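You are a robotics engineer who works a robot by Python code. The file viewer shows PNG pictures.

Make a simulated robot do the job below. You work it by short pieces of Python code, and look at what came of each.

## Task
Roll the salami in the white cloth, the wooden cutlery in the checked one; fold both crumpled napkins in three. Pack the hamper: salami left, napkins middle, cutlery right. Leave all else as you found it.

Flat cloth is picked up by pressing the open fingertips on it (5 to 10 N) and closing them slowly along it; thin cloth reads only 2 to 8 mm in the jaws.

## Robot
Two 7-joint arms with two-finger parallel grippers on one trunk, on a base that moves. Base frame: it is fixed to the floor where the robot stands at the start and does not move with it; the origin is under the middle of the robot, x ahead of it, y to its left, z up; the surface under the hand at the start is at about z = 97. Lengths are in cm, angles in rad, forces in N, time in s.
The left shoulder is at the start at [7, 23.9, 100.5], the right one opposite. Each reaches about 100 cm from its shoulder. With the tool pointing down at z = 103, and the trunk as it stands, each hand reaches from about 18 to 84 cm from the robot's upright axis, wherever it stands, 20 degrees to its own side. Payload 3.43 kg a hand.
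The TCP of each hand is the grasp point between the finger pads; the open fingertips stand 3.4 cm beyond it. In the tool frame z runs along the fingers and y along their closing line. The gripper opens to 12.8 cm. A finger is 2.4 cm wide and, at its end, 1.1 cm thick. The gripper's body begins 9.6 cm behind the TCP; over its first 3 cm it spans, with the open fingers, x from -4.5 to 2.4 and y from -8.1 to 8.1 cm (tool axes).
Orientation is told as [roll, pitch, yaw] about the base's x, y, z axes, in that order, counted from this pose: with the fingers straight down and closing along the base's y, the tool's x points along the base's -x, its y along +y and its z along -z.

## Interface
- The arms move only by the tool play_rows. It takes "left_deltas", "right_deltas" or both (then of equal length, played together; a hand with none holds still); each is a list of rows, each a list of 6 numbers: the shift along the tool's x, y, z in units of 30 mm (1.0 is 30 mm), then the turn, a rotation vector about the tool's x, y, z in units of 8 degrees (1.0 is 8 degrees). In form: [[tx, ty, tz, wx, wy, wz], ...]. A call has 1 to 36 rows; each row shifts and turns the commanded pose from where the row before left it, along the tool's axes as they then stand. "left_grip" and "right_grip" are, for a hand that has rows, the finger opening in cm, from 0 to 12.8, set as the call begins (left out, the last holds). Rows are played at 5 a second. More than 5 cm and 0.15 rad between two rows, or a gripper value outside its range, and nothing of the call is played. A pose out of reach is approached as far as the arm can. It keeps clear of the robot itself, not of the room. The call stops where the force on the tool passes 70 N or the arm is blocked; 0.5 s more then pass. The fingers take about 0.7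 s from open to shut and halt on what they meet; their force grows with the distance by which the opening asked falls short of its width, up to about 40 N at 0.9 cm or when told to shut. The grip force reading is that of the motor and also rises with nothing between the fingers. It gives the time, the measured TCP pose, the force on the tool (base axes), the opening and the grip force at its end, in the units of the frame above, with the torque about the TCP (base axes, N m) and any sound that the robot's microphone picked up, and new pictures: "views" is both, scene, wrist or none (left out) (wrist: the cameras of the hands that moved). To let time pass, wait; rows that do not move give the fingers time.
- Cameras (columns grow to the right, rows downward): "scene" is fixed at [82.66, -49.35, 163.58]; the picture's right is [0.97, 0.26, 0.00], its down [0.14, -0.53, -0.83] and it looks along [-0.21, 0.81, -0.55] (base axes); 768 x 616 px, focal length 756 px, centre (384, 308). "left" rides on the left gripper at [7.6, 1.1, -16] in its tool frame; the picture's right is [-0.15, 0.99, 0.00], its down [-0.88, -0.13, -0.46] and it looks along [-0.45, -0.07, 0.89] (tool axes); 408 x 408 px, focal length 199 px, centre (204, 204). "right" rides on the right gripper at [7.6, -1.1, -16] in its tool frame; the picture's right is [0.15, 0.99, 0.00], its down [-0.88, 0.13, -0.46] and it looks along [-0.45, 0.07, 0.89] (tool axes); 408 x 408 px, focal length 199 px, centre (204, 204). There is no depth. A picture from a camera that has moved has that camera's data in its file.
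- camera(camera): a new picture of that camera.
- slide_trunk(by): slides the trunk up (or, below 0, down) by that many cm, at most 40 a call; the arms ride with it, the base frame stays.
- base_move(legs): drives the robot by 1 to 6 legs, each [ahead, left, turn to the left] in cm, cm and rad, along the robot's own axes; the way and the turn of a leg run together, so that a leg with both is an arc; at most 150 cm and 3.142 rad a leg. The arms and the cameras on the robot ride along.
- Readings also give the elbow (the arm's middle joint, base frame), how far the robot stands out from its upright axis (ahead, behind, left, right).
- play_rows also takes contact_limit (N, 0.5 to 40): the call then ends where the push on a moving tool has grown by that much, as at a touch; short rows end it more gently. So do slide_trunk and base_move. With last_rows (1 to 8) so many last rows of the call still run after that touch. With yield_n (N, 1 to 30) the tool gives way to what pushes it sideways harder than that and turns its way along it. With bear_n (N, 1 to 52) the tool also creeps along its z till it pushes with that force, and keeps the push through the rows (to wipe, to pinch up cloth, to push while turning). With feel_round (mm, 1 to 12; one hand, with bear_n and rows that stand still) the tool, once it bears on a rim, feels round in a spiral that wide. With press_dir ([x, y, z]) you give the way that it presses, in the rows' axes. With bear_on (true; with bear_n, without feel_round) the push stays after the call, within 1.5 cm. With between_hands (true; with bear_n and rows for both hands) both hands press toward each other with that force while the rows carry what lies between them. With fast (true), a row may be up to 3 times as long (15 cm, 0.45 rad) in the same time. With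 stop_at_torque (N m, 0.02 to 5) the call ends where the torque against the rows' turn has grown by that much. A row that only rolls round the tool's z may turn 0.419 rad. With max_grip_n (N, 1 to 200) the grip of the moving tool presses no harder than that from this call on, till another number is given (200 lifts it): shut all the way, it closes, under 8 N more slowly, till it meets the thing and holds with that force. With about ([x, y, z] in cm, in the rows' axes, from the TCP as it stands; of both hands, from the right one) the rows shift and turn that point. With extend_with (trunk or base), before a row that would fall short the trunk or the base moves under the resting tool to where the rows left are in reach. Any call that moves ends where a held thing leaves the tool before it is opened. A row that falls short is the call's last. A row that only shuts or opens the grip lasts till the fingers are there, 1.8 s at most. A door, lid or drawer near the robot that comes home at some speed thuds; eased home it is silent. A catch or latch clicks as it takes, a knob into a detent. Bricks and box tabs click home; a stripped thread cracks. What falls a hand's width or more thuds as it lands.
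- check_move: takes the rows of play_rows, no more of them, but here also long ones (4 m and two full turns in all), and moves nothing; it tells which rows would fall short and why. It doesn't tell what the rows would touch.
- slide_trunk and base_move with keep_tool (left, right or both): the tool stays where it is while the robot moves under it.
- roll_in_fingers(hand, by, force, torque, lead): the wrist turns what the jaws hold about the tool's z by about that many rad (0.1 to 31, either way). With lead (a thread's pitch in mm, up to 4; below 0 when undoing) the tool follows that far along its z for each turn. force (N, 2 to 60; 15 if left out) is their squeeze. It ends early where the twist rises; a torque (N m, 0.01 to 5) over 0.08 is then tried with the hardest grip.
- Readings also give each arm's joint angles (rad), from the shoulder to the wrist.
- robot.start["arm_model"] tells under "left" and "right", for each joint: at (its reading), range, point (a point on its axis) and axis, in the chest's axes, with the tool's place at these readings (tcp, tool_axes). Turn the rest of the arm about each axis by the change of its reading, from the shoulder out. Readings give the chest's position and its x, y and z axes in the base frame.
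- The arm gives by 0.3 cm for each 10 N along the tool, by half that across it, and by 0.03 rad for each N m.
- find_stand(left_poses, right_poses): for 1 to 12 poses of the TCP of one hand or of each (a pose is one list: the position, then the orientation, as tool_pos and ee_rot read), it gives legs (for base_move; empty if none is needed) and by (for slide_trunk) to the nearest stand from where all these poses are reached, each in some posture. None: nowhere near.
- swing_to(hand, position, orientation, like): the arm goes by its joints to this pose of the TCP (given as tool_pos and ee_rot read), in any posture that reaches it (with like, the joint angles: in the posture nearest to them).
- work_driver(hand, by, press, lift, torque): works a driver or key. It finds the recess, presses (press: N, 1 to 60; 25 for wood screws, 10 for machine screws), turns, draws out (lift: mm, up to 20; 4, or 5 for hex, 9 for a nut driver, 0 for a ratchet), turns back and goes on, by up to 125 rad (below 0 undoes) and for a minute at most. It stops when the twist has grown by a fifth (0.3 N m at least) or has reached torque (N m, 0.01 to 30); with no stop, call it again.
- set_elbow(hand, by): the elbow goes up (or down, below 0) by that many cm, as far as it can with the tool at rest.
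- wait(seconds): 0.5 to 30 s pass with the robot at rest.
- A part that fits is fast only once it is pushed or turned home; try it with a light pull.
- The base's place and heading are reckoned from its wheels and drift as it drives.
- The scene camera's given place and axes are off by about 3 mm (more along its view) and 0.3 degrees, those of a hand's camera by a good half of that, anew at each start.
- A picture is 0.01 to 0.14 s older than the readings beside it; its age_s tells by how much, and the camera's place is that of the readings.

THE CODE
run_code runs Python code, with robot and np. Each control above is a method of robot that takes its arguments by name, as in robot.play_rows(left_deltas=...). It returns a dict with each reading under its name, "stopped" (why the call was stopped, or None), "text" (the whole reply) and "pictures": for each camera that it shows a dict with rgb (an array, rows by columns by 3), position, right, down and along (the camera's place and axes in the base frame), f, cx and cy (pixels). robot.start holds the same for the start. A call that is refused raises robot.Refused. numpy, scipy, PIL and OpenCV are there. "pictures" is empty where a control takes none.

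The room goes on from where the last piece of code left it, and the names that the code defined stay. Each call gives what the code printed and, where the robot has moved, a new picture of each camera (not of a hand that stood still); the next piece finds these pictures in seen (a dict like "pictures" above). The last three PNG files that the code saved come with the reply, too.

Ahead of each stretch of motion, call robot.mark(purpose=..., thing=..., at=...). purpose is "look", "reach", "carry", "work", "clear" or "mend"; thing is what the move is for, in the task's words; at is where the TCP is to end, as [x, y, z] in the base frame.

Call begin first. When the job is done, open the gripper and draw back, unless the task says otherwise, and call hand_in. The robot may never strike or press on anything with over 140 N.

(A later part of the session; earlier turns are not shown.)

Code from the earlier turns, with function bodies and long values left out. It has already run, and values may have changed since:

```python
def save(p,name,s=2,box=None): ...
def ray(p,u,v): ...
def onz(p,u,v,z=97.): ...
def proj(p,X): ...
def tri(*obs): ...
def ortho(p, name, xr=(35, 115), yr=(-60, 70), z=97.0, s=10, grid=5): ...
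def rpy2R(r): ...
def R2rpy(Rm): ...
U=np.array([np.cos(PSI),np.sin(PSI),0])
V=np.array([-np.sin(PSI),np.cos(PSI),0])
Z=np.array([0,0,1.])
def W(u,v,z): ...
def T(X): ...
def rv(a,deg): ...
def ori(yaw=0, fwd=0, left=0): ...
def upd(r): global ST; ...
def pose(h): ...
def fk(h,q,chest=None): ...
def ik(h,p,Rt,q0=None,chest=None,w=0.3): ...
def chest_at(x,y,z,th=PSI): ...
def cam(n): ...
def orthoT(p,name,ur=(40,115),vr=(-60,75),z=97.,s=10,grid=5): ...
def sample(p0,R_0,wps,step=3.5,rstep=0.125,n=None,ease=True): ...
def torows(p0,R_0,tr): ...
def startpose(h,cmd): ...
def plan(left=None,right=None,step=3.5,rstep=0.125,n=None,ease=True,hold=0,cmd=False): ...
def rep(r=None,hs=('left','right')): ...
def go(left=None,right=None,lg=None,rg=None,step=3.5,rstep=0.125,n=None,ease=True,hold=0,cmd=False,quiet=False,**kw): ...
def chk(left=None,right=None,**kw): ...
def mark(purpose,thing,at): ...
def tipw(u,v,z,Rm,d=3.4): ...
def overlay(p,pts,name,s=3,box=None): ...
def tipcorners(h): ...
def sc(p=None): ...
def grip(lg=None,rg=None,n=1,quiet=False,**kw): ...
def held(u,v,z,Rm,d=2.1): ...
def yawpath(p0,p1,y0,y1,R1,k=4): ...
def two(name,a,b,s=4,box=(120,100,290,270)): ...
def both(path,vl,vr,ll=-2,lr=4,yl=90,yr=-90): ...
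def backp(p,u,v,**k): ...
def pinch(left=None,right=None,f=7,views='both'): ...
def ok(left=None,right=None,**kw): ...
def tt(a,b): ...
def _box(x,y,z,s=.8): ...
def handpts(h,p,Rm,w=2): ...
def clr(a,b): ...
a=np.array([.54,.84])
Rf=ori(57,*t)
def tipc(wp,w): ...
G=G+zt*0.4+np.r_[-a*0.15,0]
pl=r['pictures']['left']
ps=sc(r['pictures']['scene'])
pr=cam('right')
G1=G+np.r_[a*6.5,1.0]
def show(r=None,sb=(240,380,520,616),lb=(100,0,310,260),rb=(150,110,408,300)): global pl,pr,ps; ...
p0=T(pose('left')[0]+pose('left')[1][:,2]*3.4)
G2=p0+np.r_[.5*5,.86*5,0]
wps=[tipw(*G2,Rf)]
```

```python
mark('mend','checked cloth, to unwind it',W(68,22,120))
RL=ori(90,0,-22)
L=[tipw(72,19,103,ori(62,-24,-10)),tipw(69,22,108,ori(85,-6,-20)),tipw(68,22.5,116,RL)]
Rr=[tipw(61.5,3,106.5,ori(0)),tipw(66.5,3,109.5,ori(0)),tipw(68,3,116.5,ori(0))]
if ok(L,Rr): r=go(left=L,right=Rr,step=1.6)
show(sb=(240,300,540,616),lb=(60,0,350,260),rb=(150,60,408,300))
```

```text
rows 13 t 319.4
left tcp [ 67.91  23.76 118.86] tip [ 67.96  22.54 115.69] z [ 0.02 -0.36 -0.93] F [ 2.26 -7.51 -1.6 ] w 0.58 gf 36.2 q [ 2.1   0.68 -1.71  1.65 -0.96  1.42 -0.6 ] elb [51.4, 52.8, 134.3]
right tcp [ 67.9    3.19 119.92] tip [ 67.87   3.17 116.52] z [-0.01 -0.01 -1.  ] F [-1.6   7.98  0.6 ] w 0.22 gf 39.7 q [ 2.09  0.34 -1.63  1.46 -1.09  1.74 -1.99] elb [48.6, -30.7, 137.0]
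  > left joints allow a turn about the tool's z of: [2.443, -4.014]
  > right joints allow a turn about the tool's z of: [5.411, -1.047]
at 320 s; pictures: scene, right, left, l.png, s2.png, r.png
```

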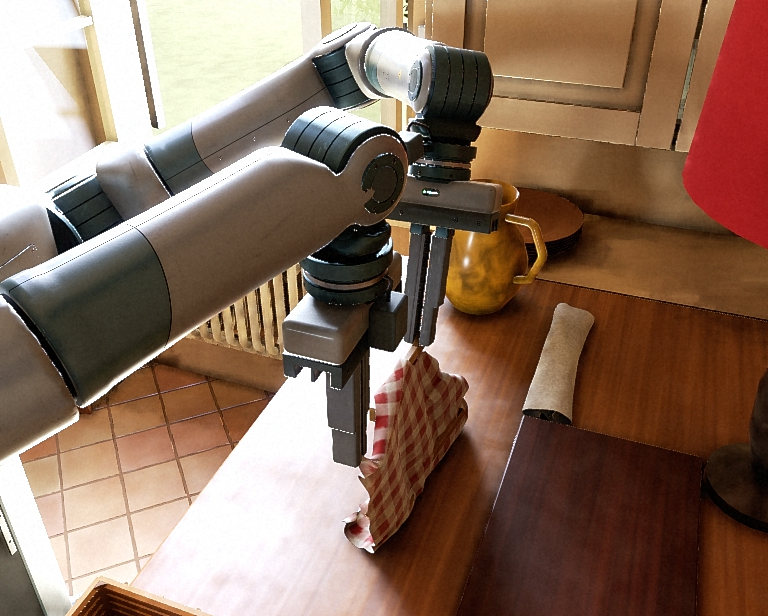

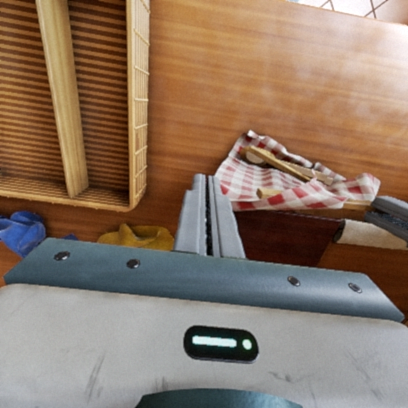

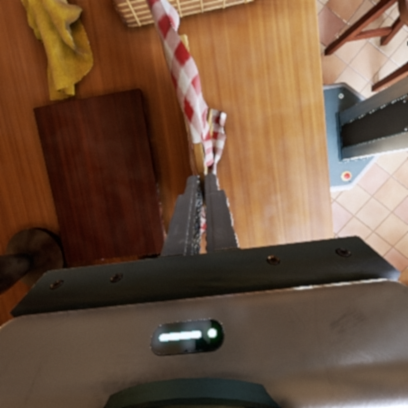

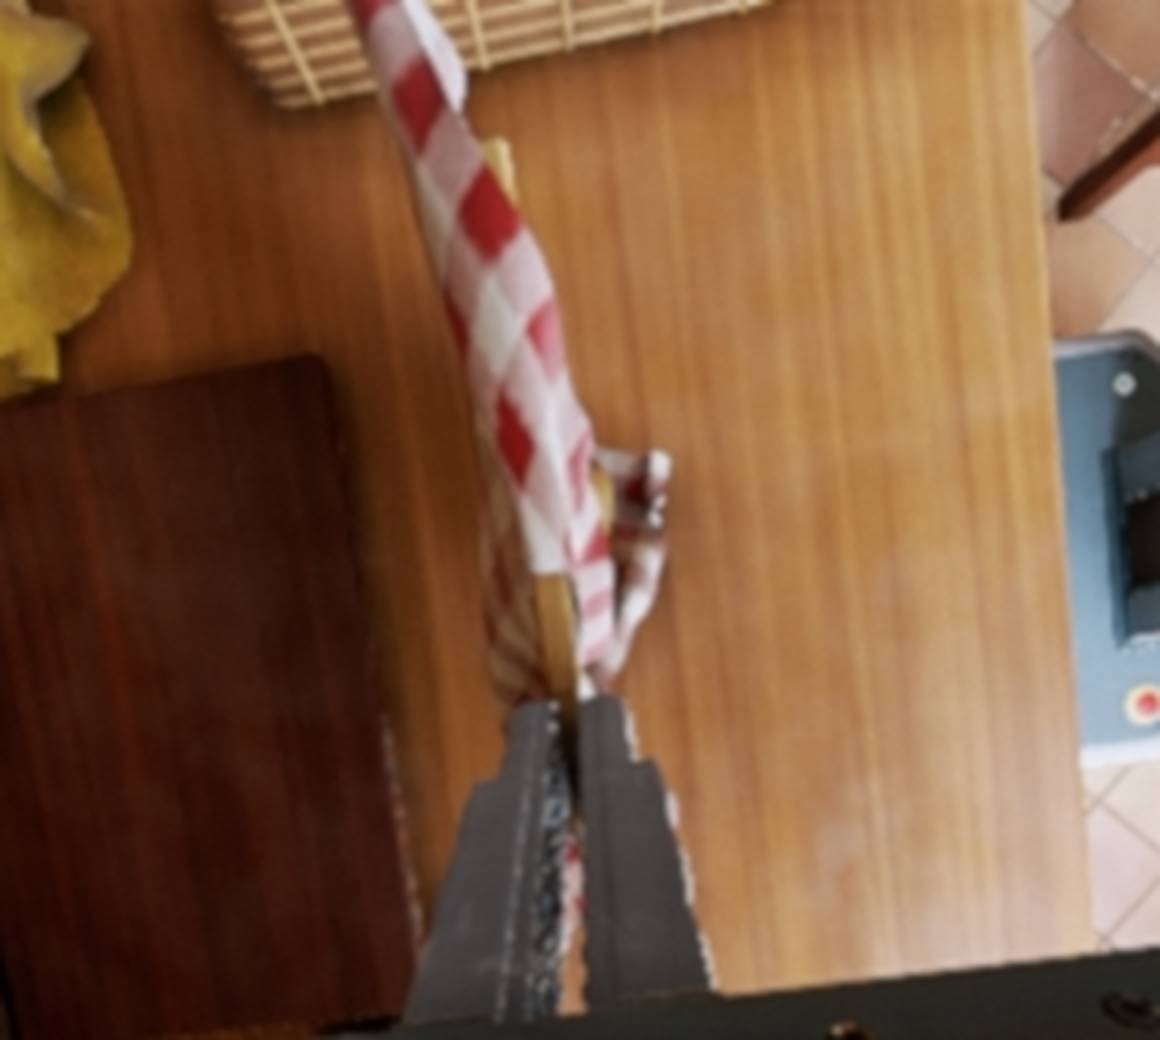

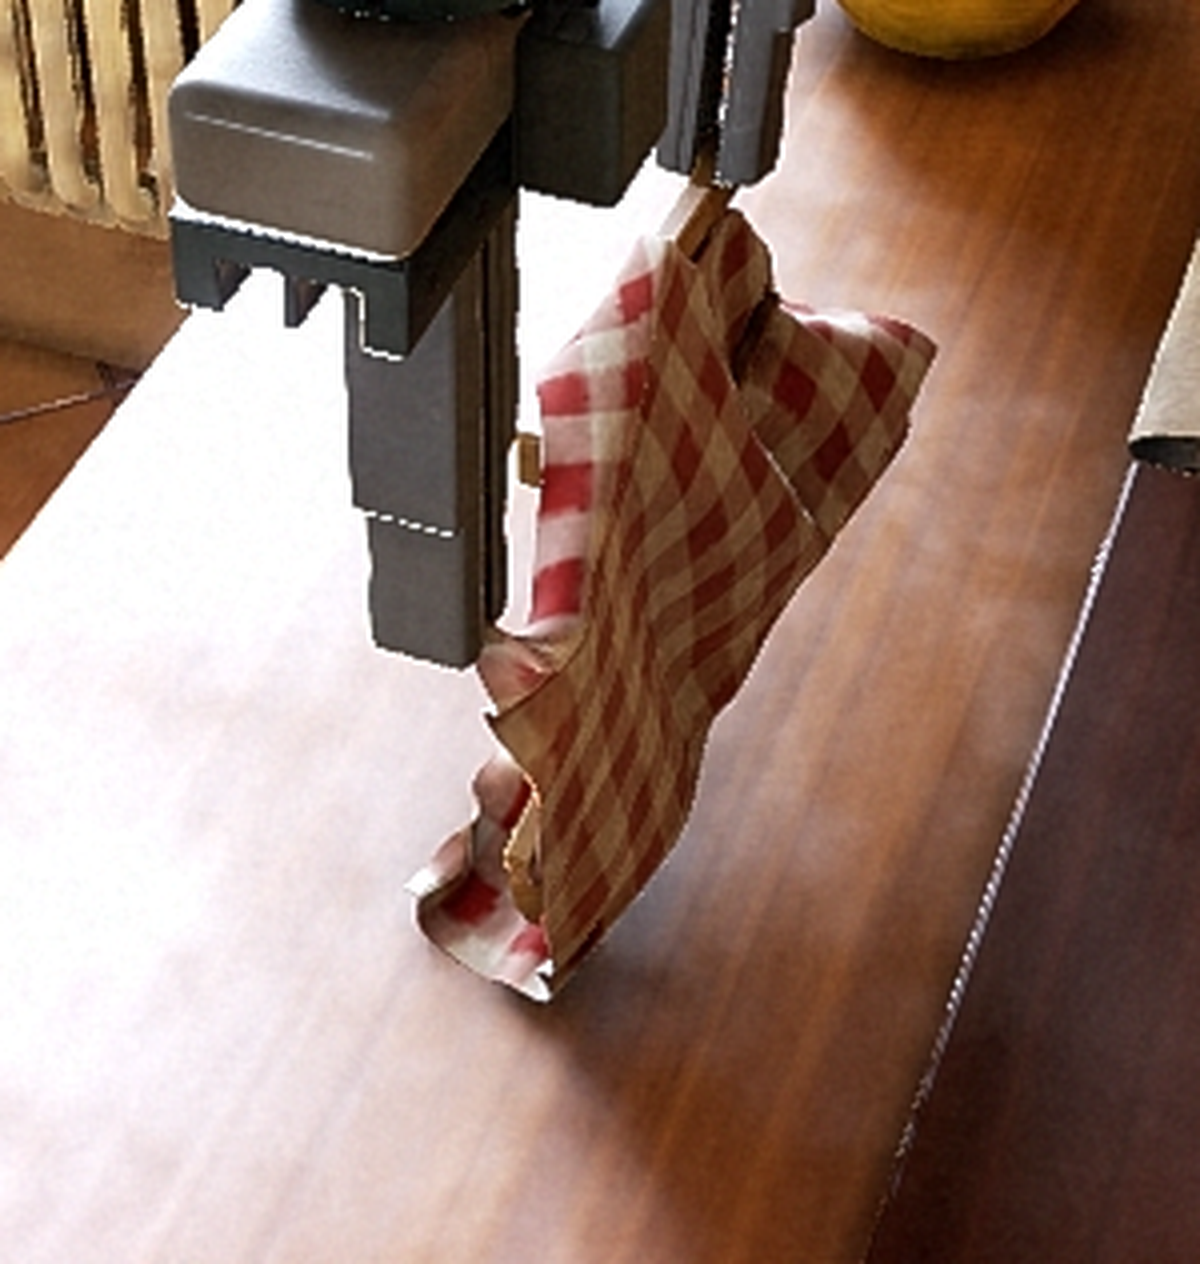

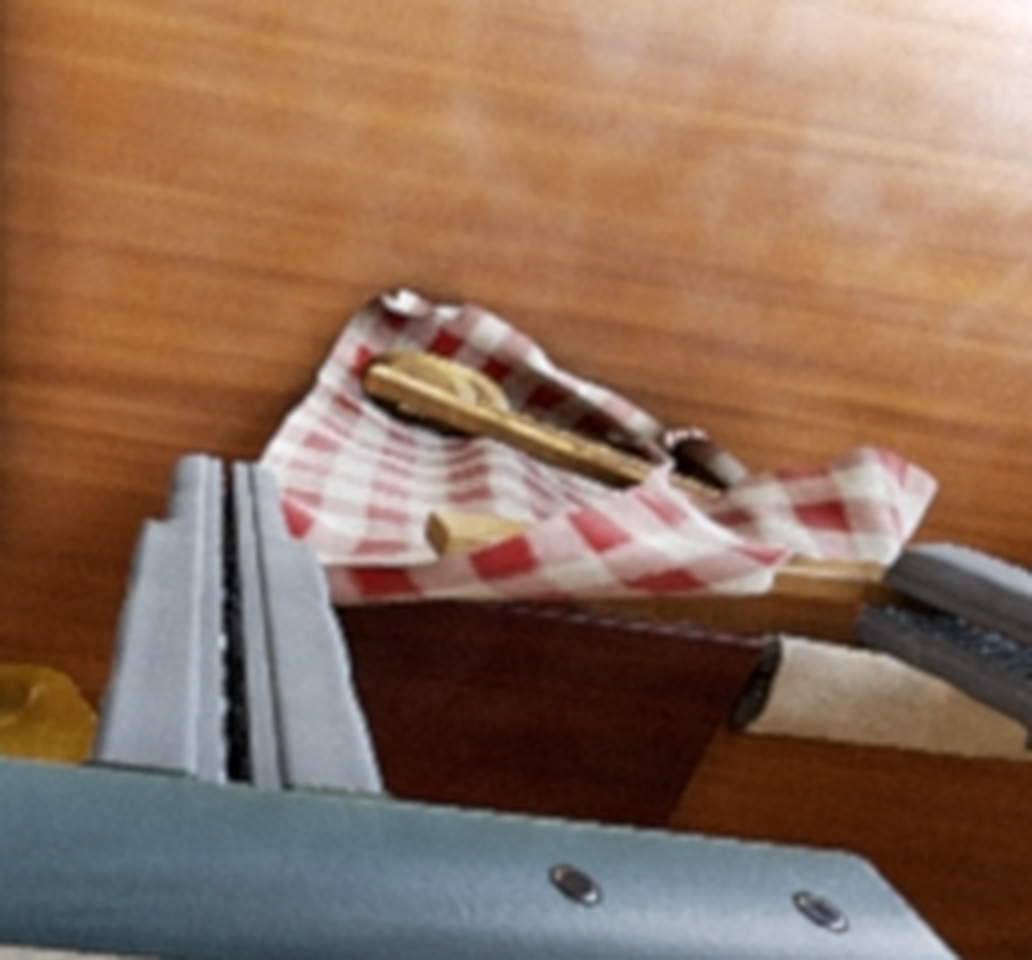

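```python
save(pr,'r.png',8,(205,120,408,240))
save(ps,'s2.png',9,(360,320,480,450))
save(pl,'l.png',8,(140,0,270,260))
print(tt((pl,184,36),(pr,258,192)), tt((ps,372,414),(pr,258,192)))
```

```text
(array([ 67.72,   8.88, 116.8 ]), 0.02) (array([ 67.9 ,   9.07, 116.39]), 0.05)
at 320 s; pictures: r.png, s2.png
```

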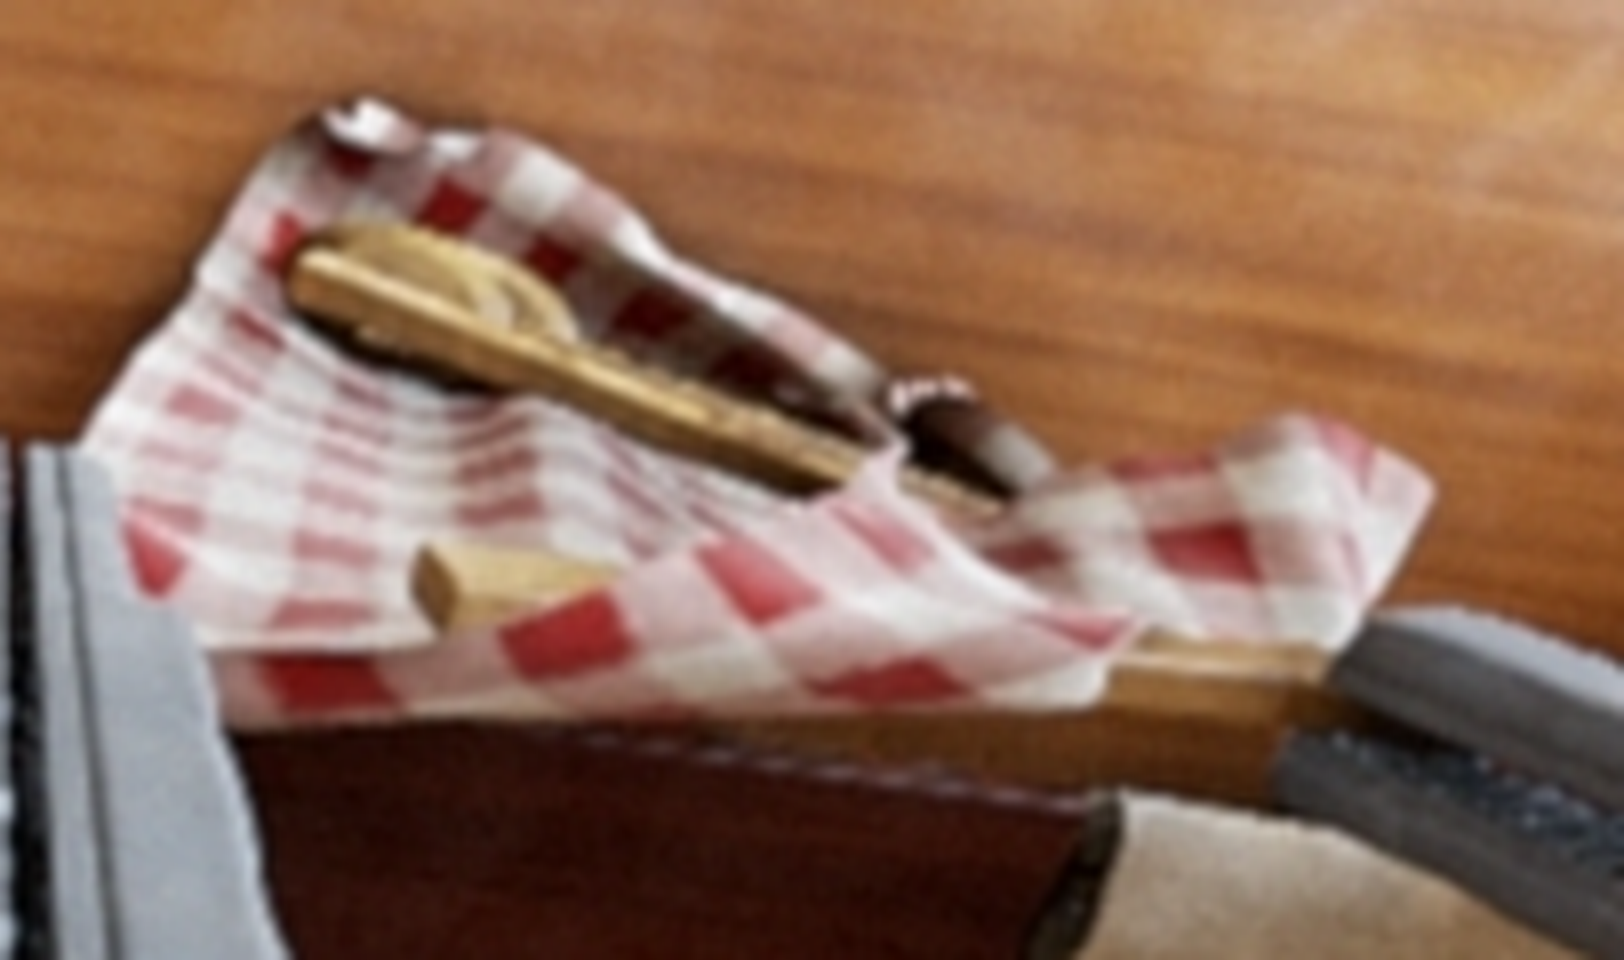

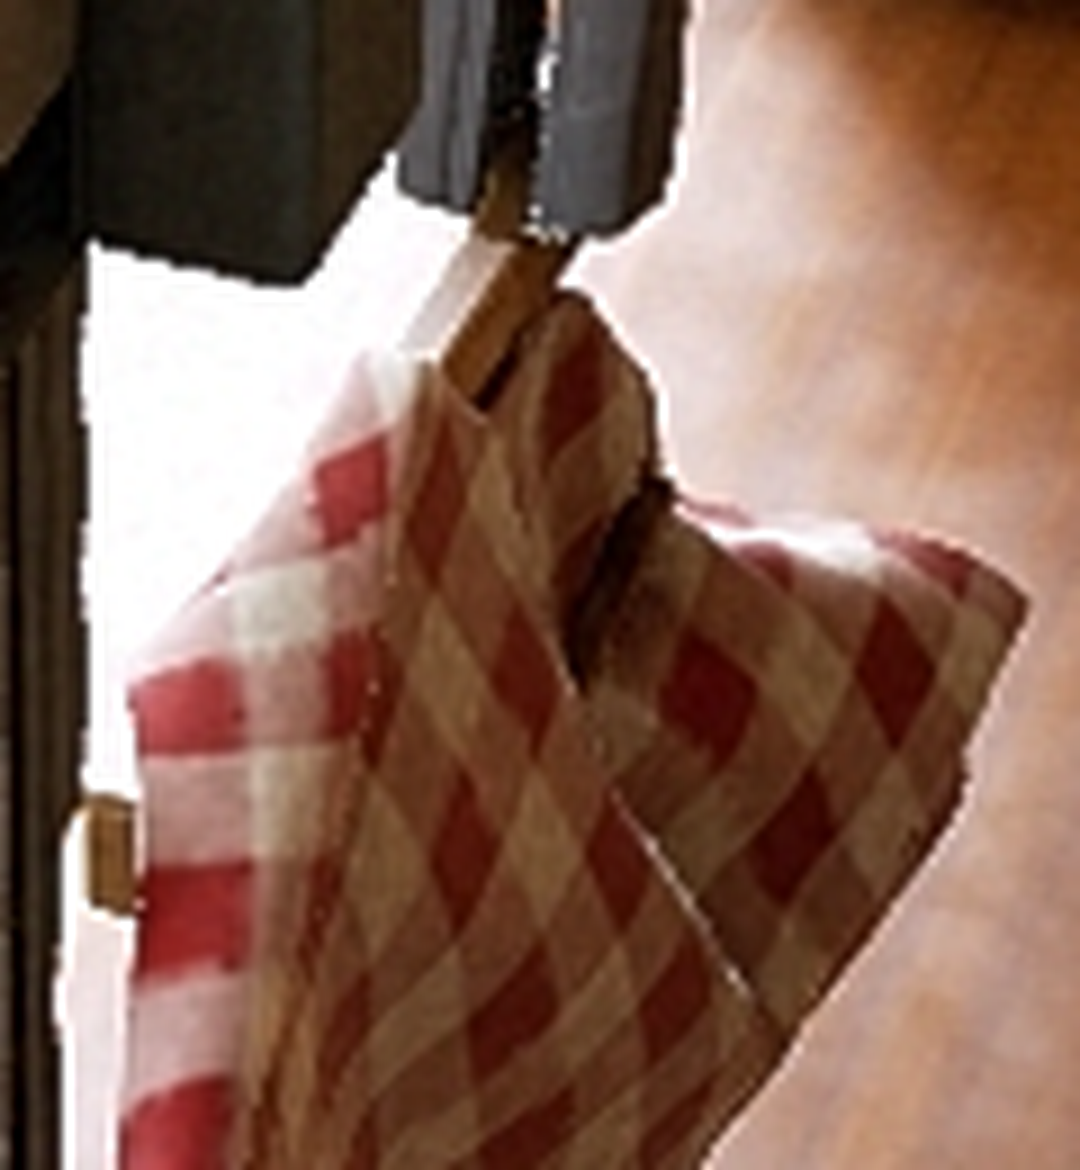

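```python
E=np.array([67.8,9.0,116.6])
ax=np.array([0.01,1,-0.06]);up=np.array([0,0.06,1])
pts=[W(*(E+ax*s+up*h)) for s,h in[(0,0),(10.4,0.6),(14.3,1.2),(14.3,-1.2),(16,-1.2),(18,-1.2),(18,1.2),(18,0)]]
overlay(ps,pts,'s2.png',9,(370,310,480,420))
overlay(pr,pts,'r.png',8,(280,150,408,250))
overlay(pl,pts,'l.png',8,(150,110,260,260))
rep(None)
```

```text
left tcp [ 67.91  23.76 118.86] tip [ 67.96  22.54 115.69] z [ 0.02 -0.36 -0.93] F [ 2.26 -7.51 -1.6 ] w 0.58 gf 36.2 q [ 2.1   0.68 -1.71  1.65 -0.96  1.42 -0.6 ] elb [51.4, 52.8, 134.3]
right tcp [ 67.9    3.19 119.92] tip [ 67.87   3.17 116.52] z [-0.01 -0.01 -1.  ] F [-1.6   7.98  0.6 ] w 0.22 gf 39.7 q [ 2.09  0.34 -1.63  1.46 -1.09  1.74 -1.99] elb [48.6, -30.7, 137.0]
at 320 s; pictures: s2.png, r.png, l.png
```

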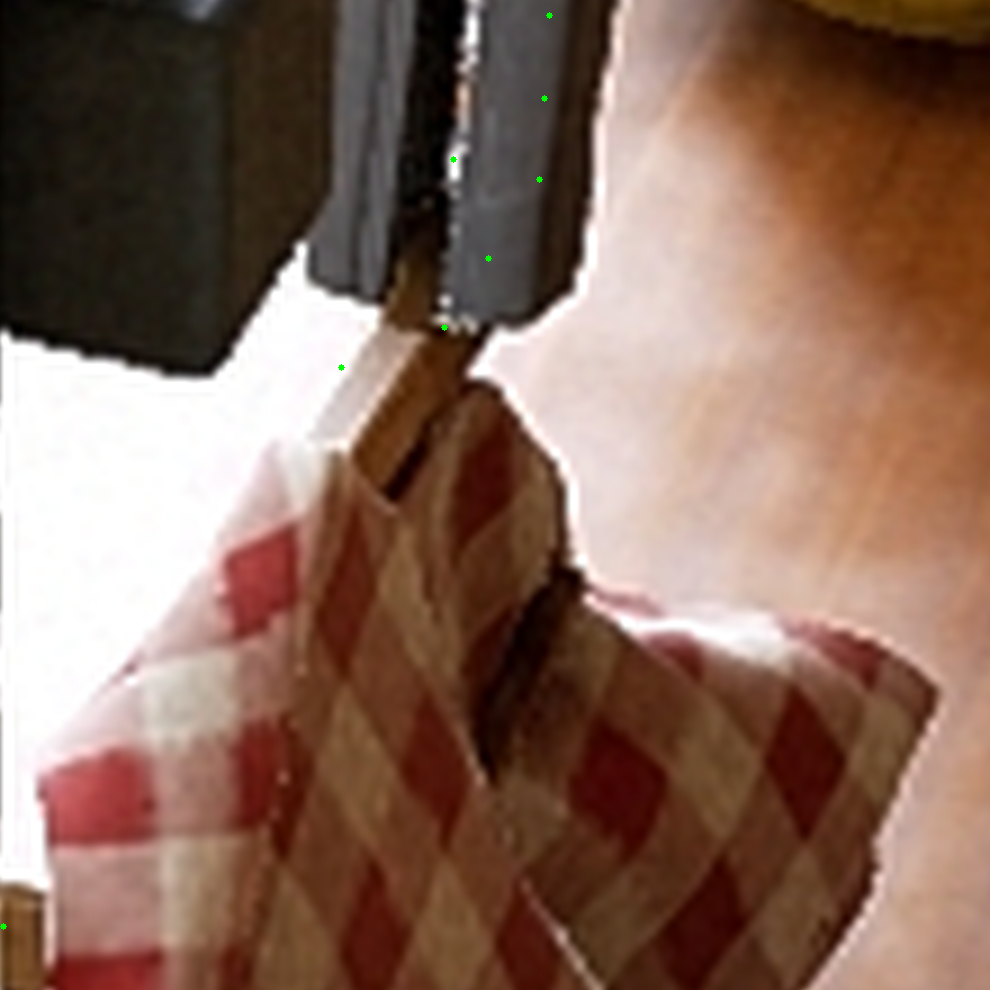

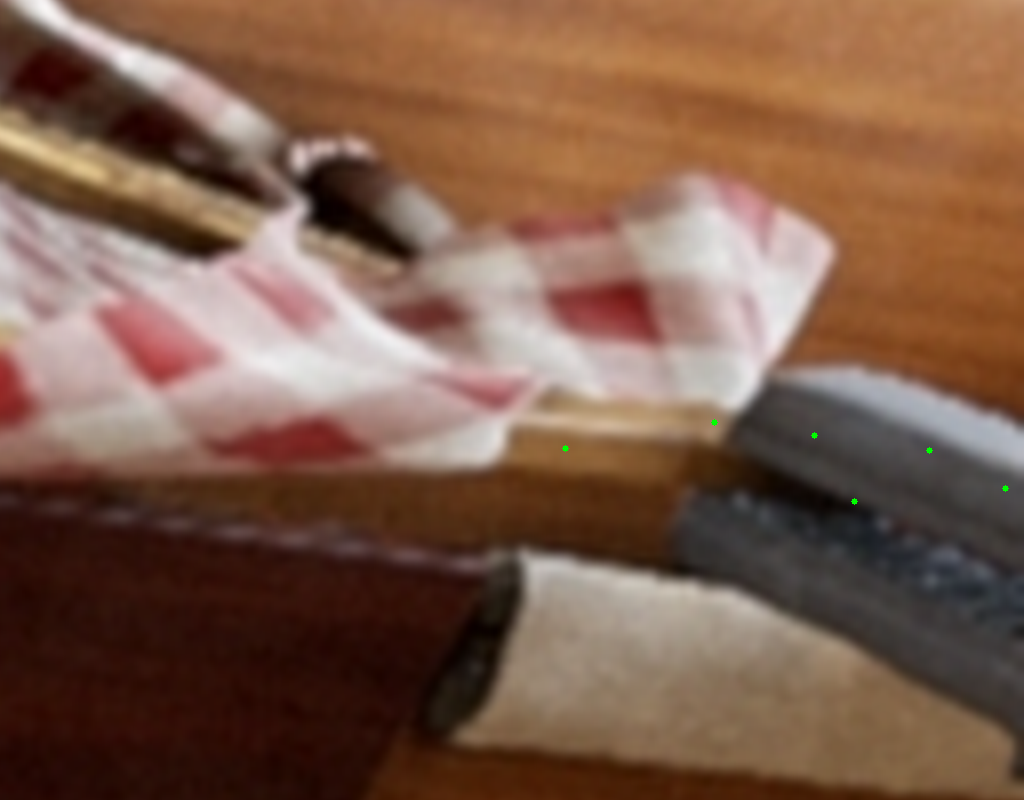

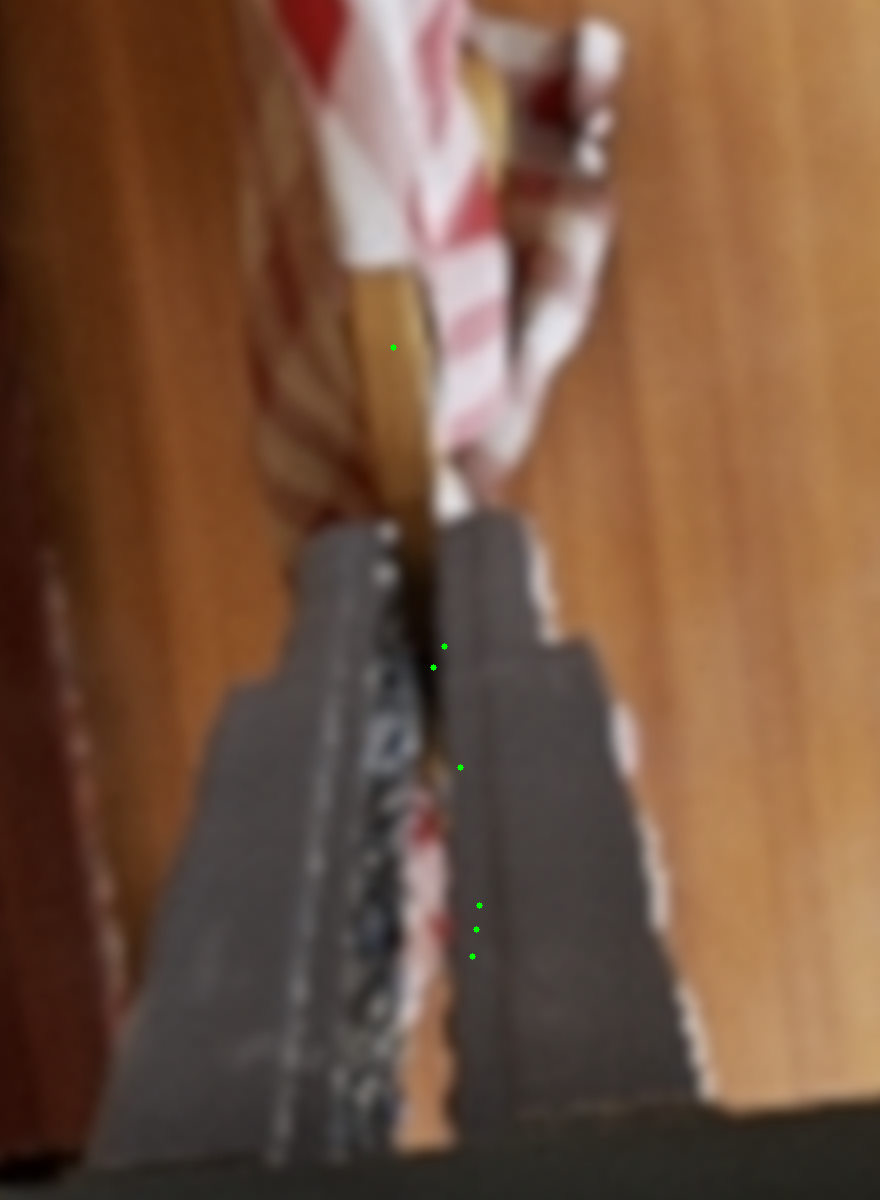

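```python
mark('mend','wooden fork stuck in the checked cloth',W(73,33,108))
L=[tipw(73,22.0,105.5,RL)];Rr=[tipw(73,3,106.3,ori(0))]
if ok(L,Rr): r=go(left=L,right=Rr,step=2)
L=[tipw(73,33,105.3,RL)]
if ok(L): r=go(left=L,step=.6,contact_limit=14)
show(sb=(280,330,580,616),lb=(60,0,350,260),rb=(150,60,408,300));rep(None,['right'])
```

```text
rows 8 t 322.0
left tcp [ 72.91  23.3  108.74] tip [ 72.91  22.03 105.59] z [ 0.   -0.37 -0.93] F [ 1.97 -6.64 -0.9 ] w 0.58 gf 36.2 q [ 1.94  0.65 -1.76  1.58 -1.04  1.3  -0.69] elb [54.5, 51.4, 129.0]
right tcp [ 73.03   2.84 109.8 ] tip [ 73.04   2.85 106.4 ] z [ 0.  0. -1.] F [-1.98  6.74  1.7 ] w 0.22 gf 40.3 q [ 1.94  0.34 -1.71  1.44 -1.23  1.6  -2.05] elb [51.2, -30.9, 131.3]
  > left joints allow a turn about the tool's z of: [2.443, -4.189]
  > right joints allow a turn about the tool's z of: [5.411, -0.873]
rows 20 t 324.4
STOPPED stopped in row 8 (left hand): the force on the tool changed by as much as was asked; the commanded pose now lies on the row's line, as far along as the tool got
left tcp [ 72.99  25.65 108.72] tip [ 73.01  24.32 105.59] z [ 0.   -0.39 -0.92] F [  1.26 -12.54  -0.7 ] w 0.58 gf 36.6 q [ 1.93  0.7  -1.75  1.58 -1.04  1.31 -0.73] elb [53.7, 53.2, 128.2]
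  > left joints allow a turn about the tool's z of: [2.269, -4.189]
  > stopped in row 8 (left hand): the force on the tool changed by as much as was asked; the commanded pose now lies on the row's line, as far along as the tool got
right tcp [ 72.82   3.7  109.86] tip [ 72.82   3.83 106.46] z [-0.    0.04 -1.  ] F [-1.62 11.09  1.  ] w 0.34 gf 39.8 q [ 1.93  0.34 -1.69  1.44 -1.22  1.59 -2.07] elb [51.3, -31.0, 131.0]
at 325 s; pictures: scene, right, left, l.png, s2.png, r.png
```

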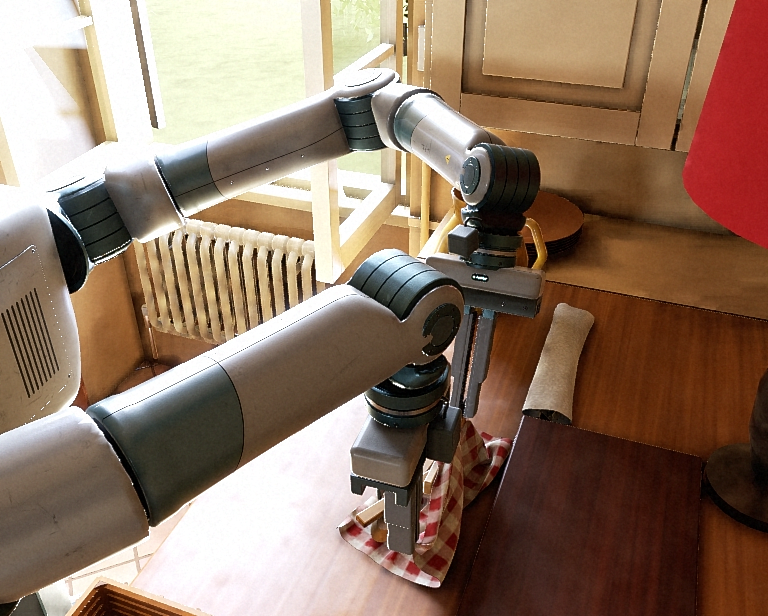

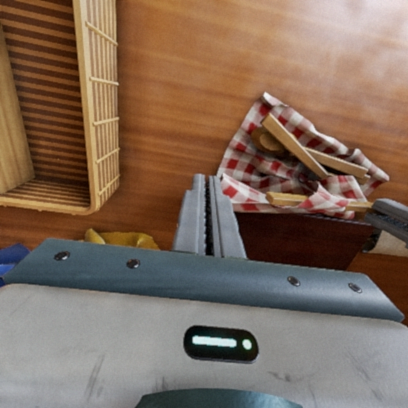

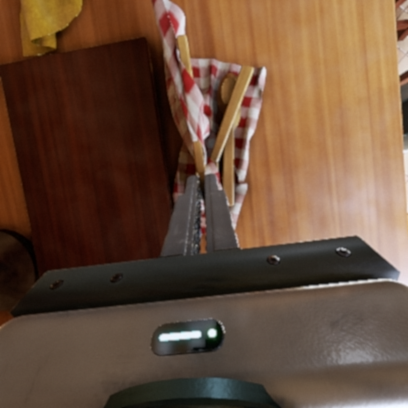

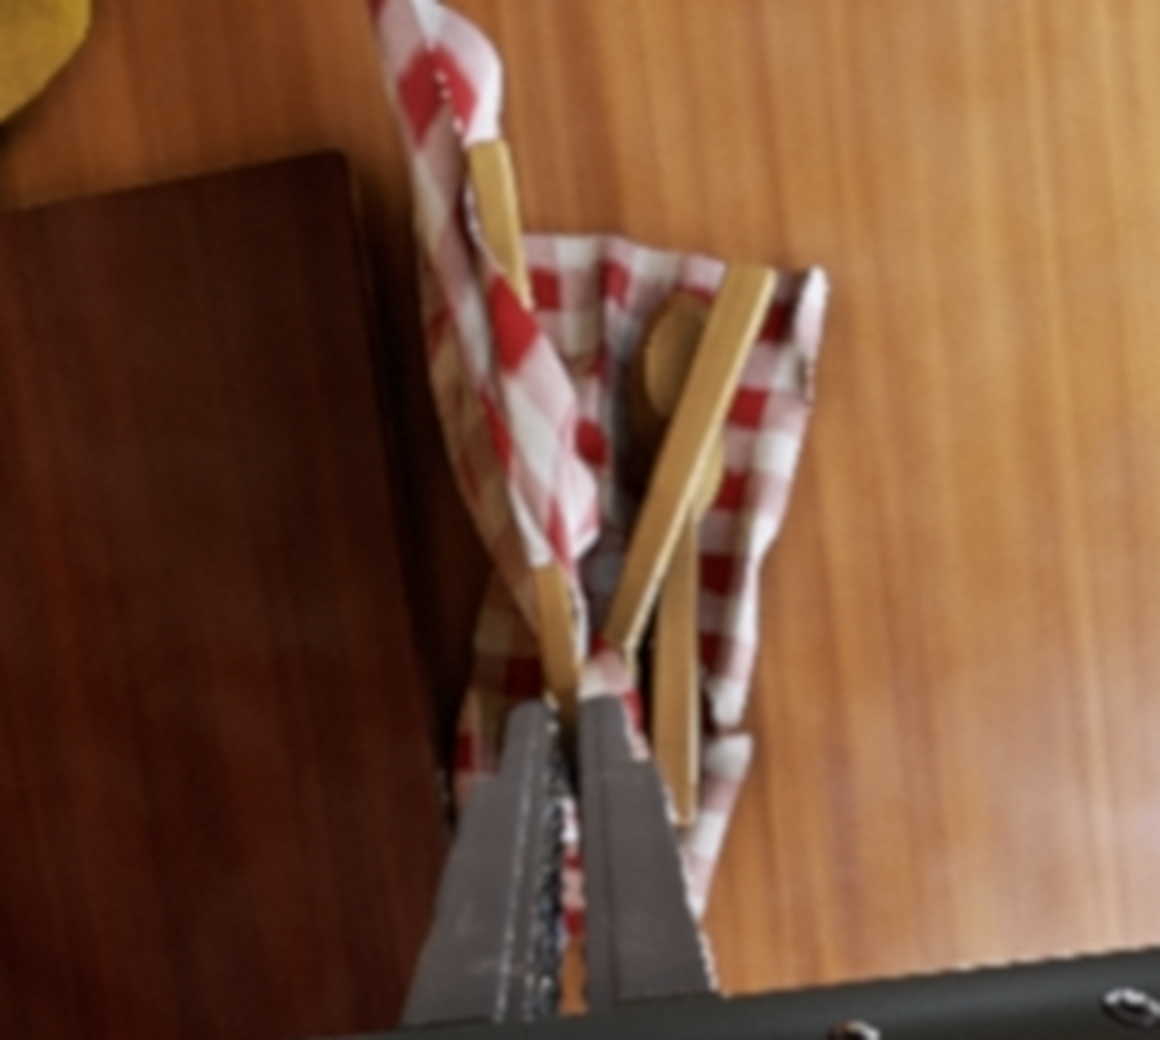

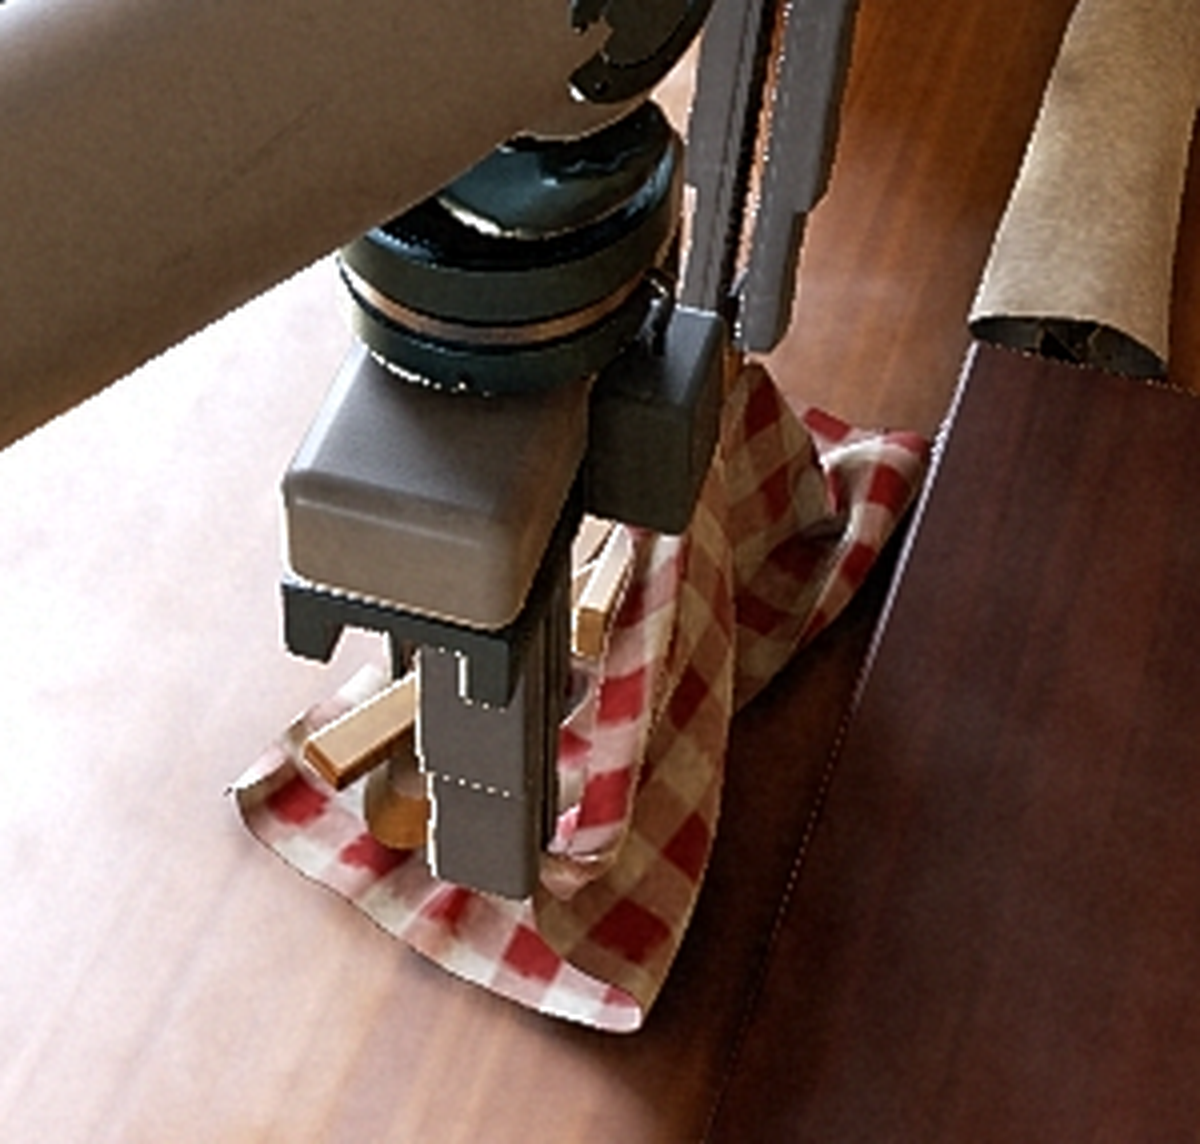

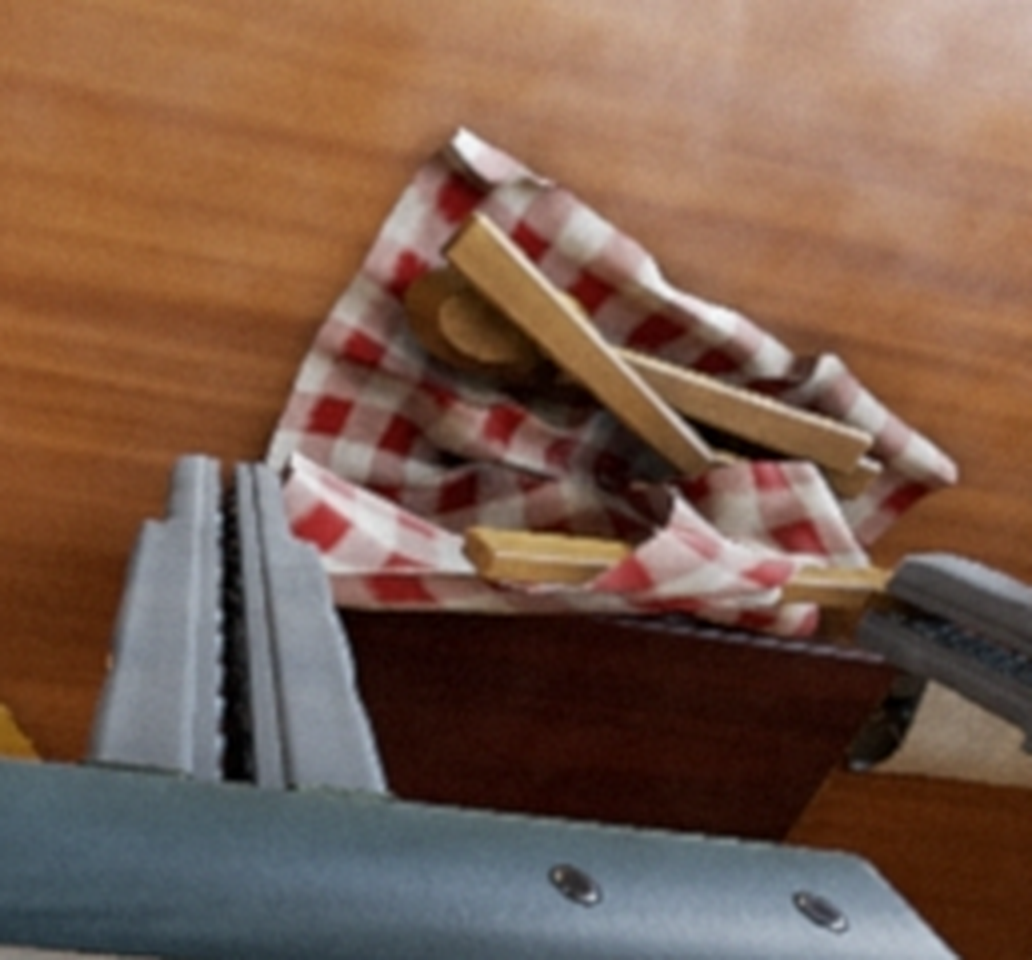

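```python
def forkpose(P,yaw,pitch=0,d=3.7):
    # P: where the handle runs through the cloth; the fork's axis points along yaw; pitch>0 raises the handle's end
    R_=rv(Z,yaw-90)@ori(90,0,-22-pitch)
    axv=T(rv(Z,yaw-90)@rv(U,-pitch)@V)
    return tipw(*(np.array(P)+axv*d),R_)
print(T(forkpose((73,20.6,105.6),90)[0]),T(pose('left')[0]))
L=[forkpose((71,20.3,105.6),72),forkpose((69,20.3,105.6),48)];Rr=[tipw(71,3.6,106.4,ori(0)),tipw(69,3.6,106.4,ori(0))]
if ok(L,Rr): r=go(left=L,right=Rr,step=1.5,rstep=.08)
L=[forkpose((69,28,105.6),48)]
if ok(L): r=go(left=L,step=.6,contact_limit=11)
show(sb=(280,330,580,616),lb=(60,0,350,260),rb=(150,60,408,300));rep(None,['right'])
```

```text
[ 73.    25.57 108.75] [ 72.99  25.65 108.72]
rows 11 t 329.4
left tcp [ 72.39  23.93 108.75] tip [ 71.55  22.98 105.59] z [-0.25 -0.28 -0.93] F [  2.67 -13.6   -0.7 ] w 0.6 gf 36.8 q [ 1.85  0.54 -1.67  1.35 -0.97  1.63 -1.44] elb [57.2, 47.0, 127.0]
right tcp [ 68.92   3.73 109.78] tip [ 68.92   3.73 106.38] z [ 0.  0. -1.] F [-2.67 13.6   0.2 ] w 0.35 gf 39.8 q [ 1.96  0.36 -1.69  1.59 -1.21  1.59 -1.93] elb [50.5, -31.9, 131.9]
  > left joints allow a turn about the tool's z of: [1.571, -4.887]
  > right joints allow a turn about the tool's z of: [5.411, -1.047]
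rows 15 t 334.1
left tcp [ 72.46  32.   108.81] tip [ 71.56  31.13 105.65] z [-0.26 -0.26 -0.93] F [-0.26 -0.43 -0.4 ] w 0.58 gf 36.0 q [ 1.85  0.64 -1.66  1.32 -1.    1.73 -1.59] elb [55.5, 51.1, 126.2]
  > left joints allow a turn about the tool's z of: [1.396, -4.887]
right tcp [ 69.08   3.3  109.76] tip [ 69.09   3.24 106.36] z [ 0.   -0.02 -1.  ] F [0.09 1.11 0.8 ] w 0.2 gf 40.0 q [ 1.97  0.36 -1.7   1.58 -1.22  1.6  -1.92] elb [50.5, -31.9, 132.0]
at 334 s; pictures: scene, right, left, l.png, s2.png, r.png
```

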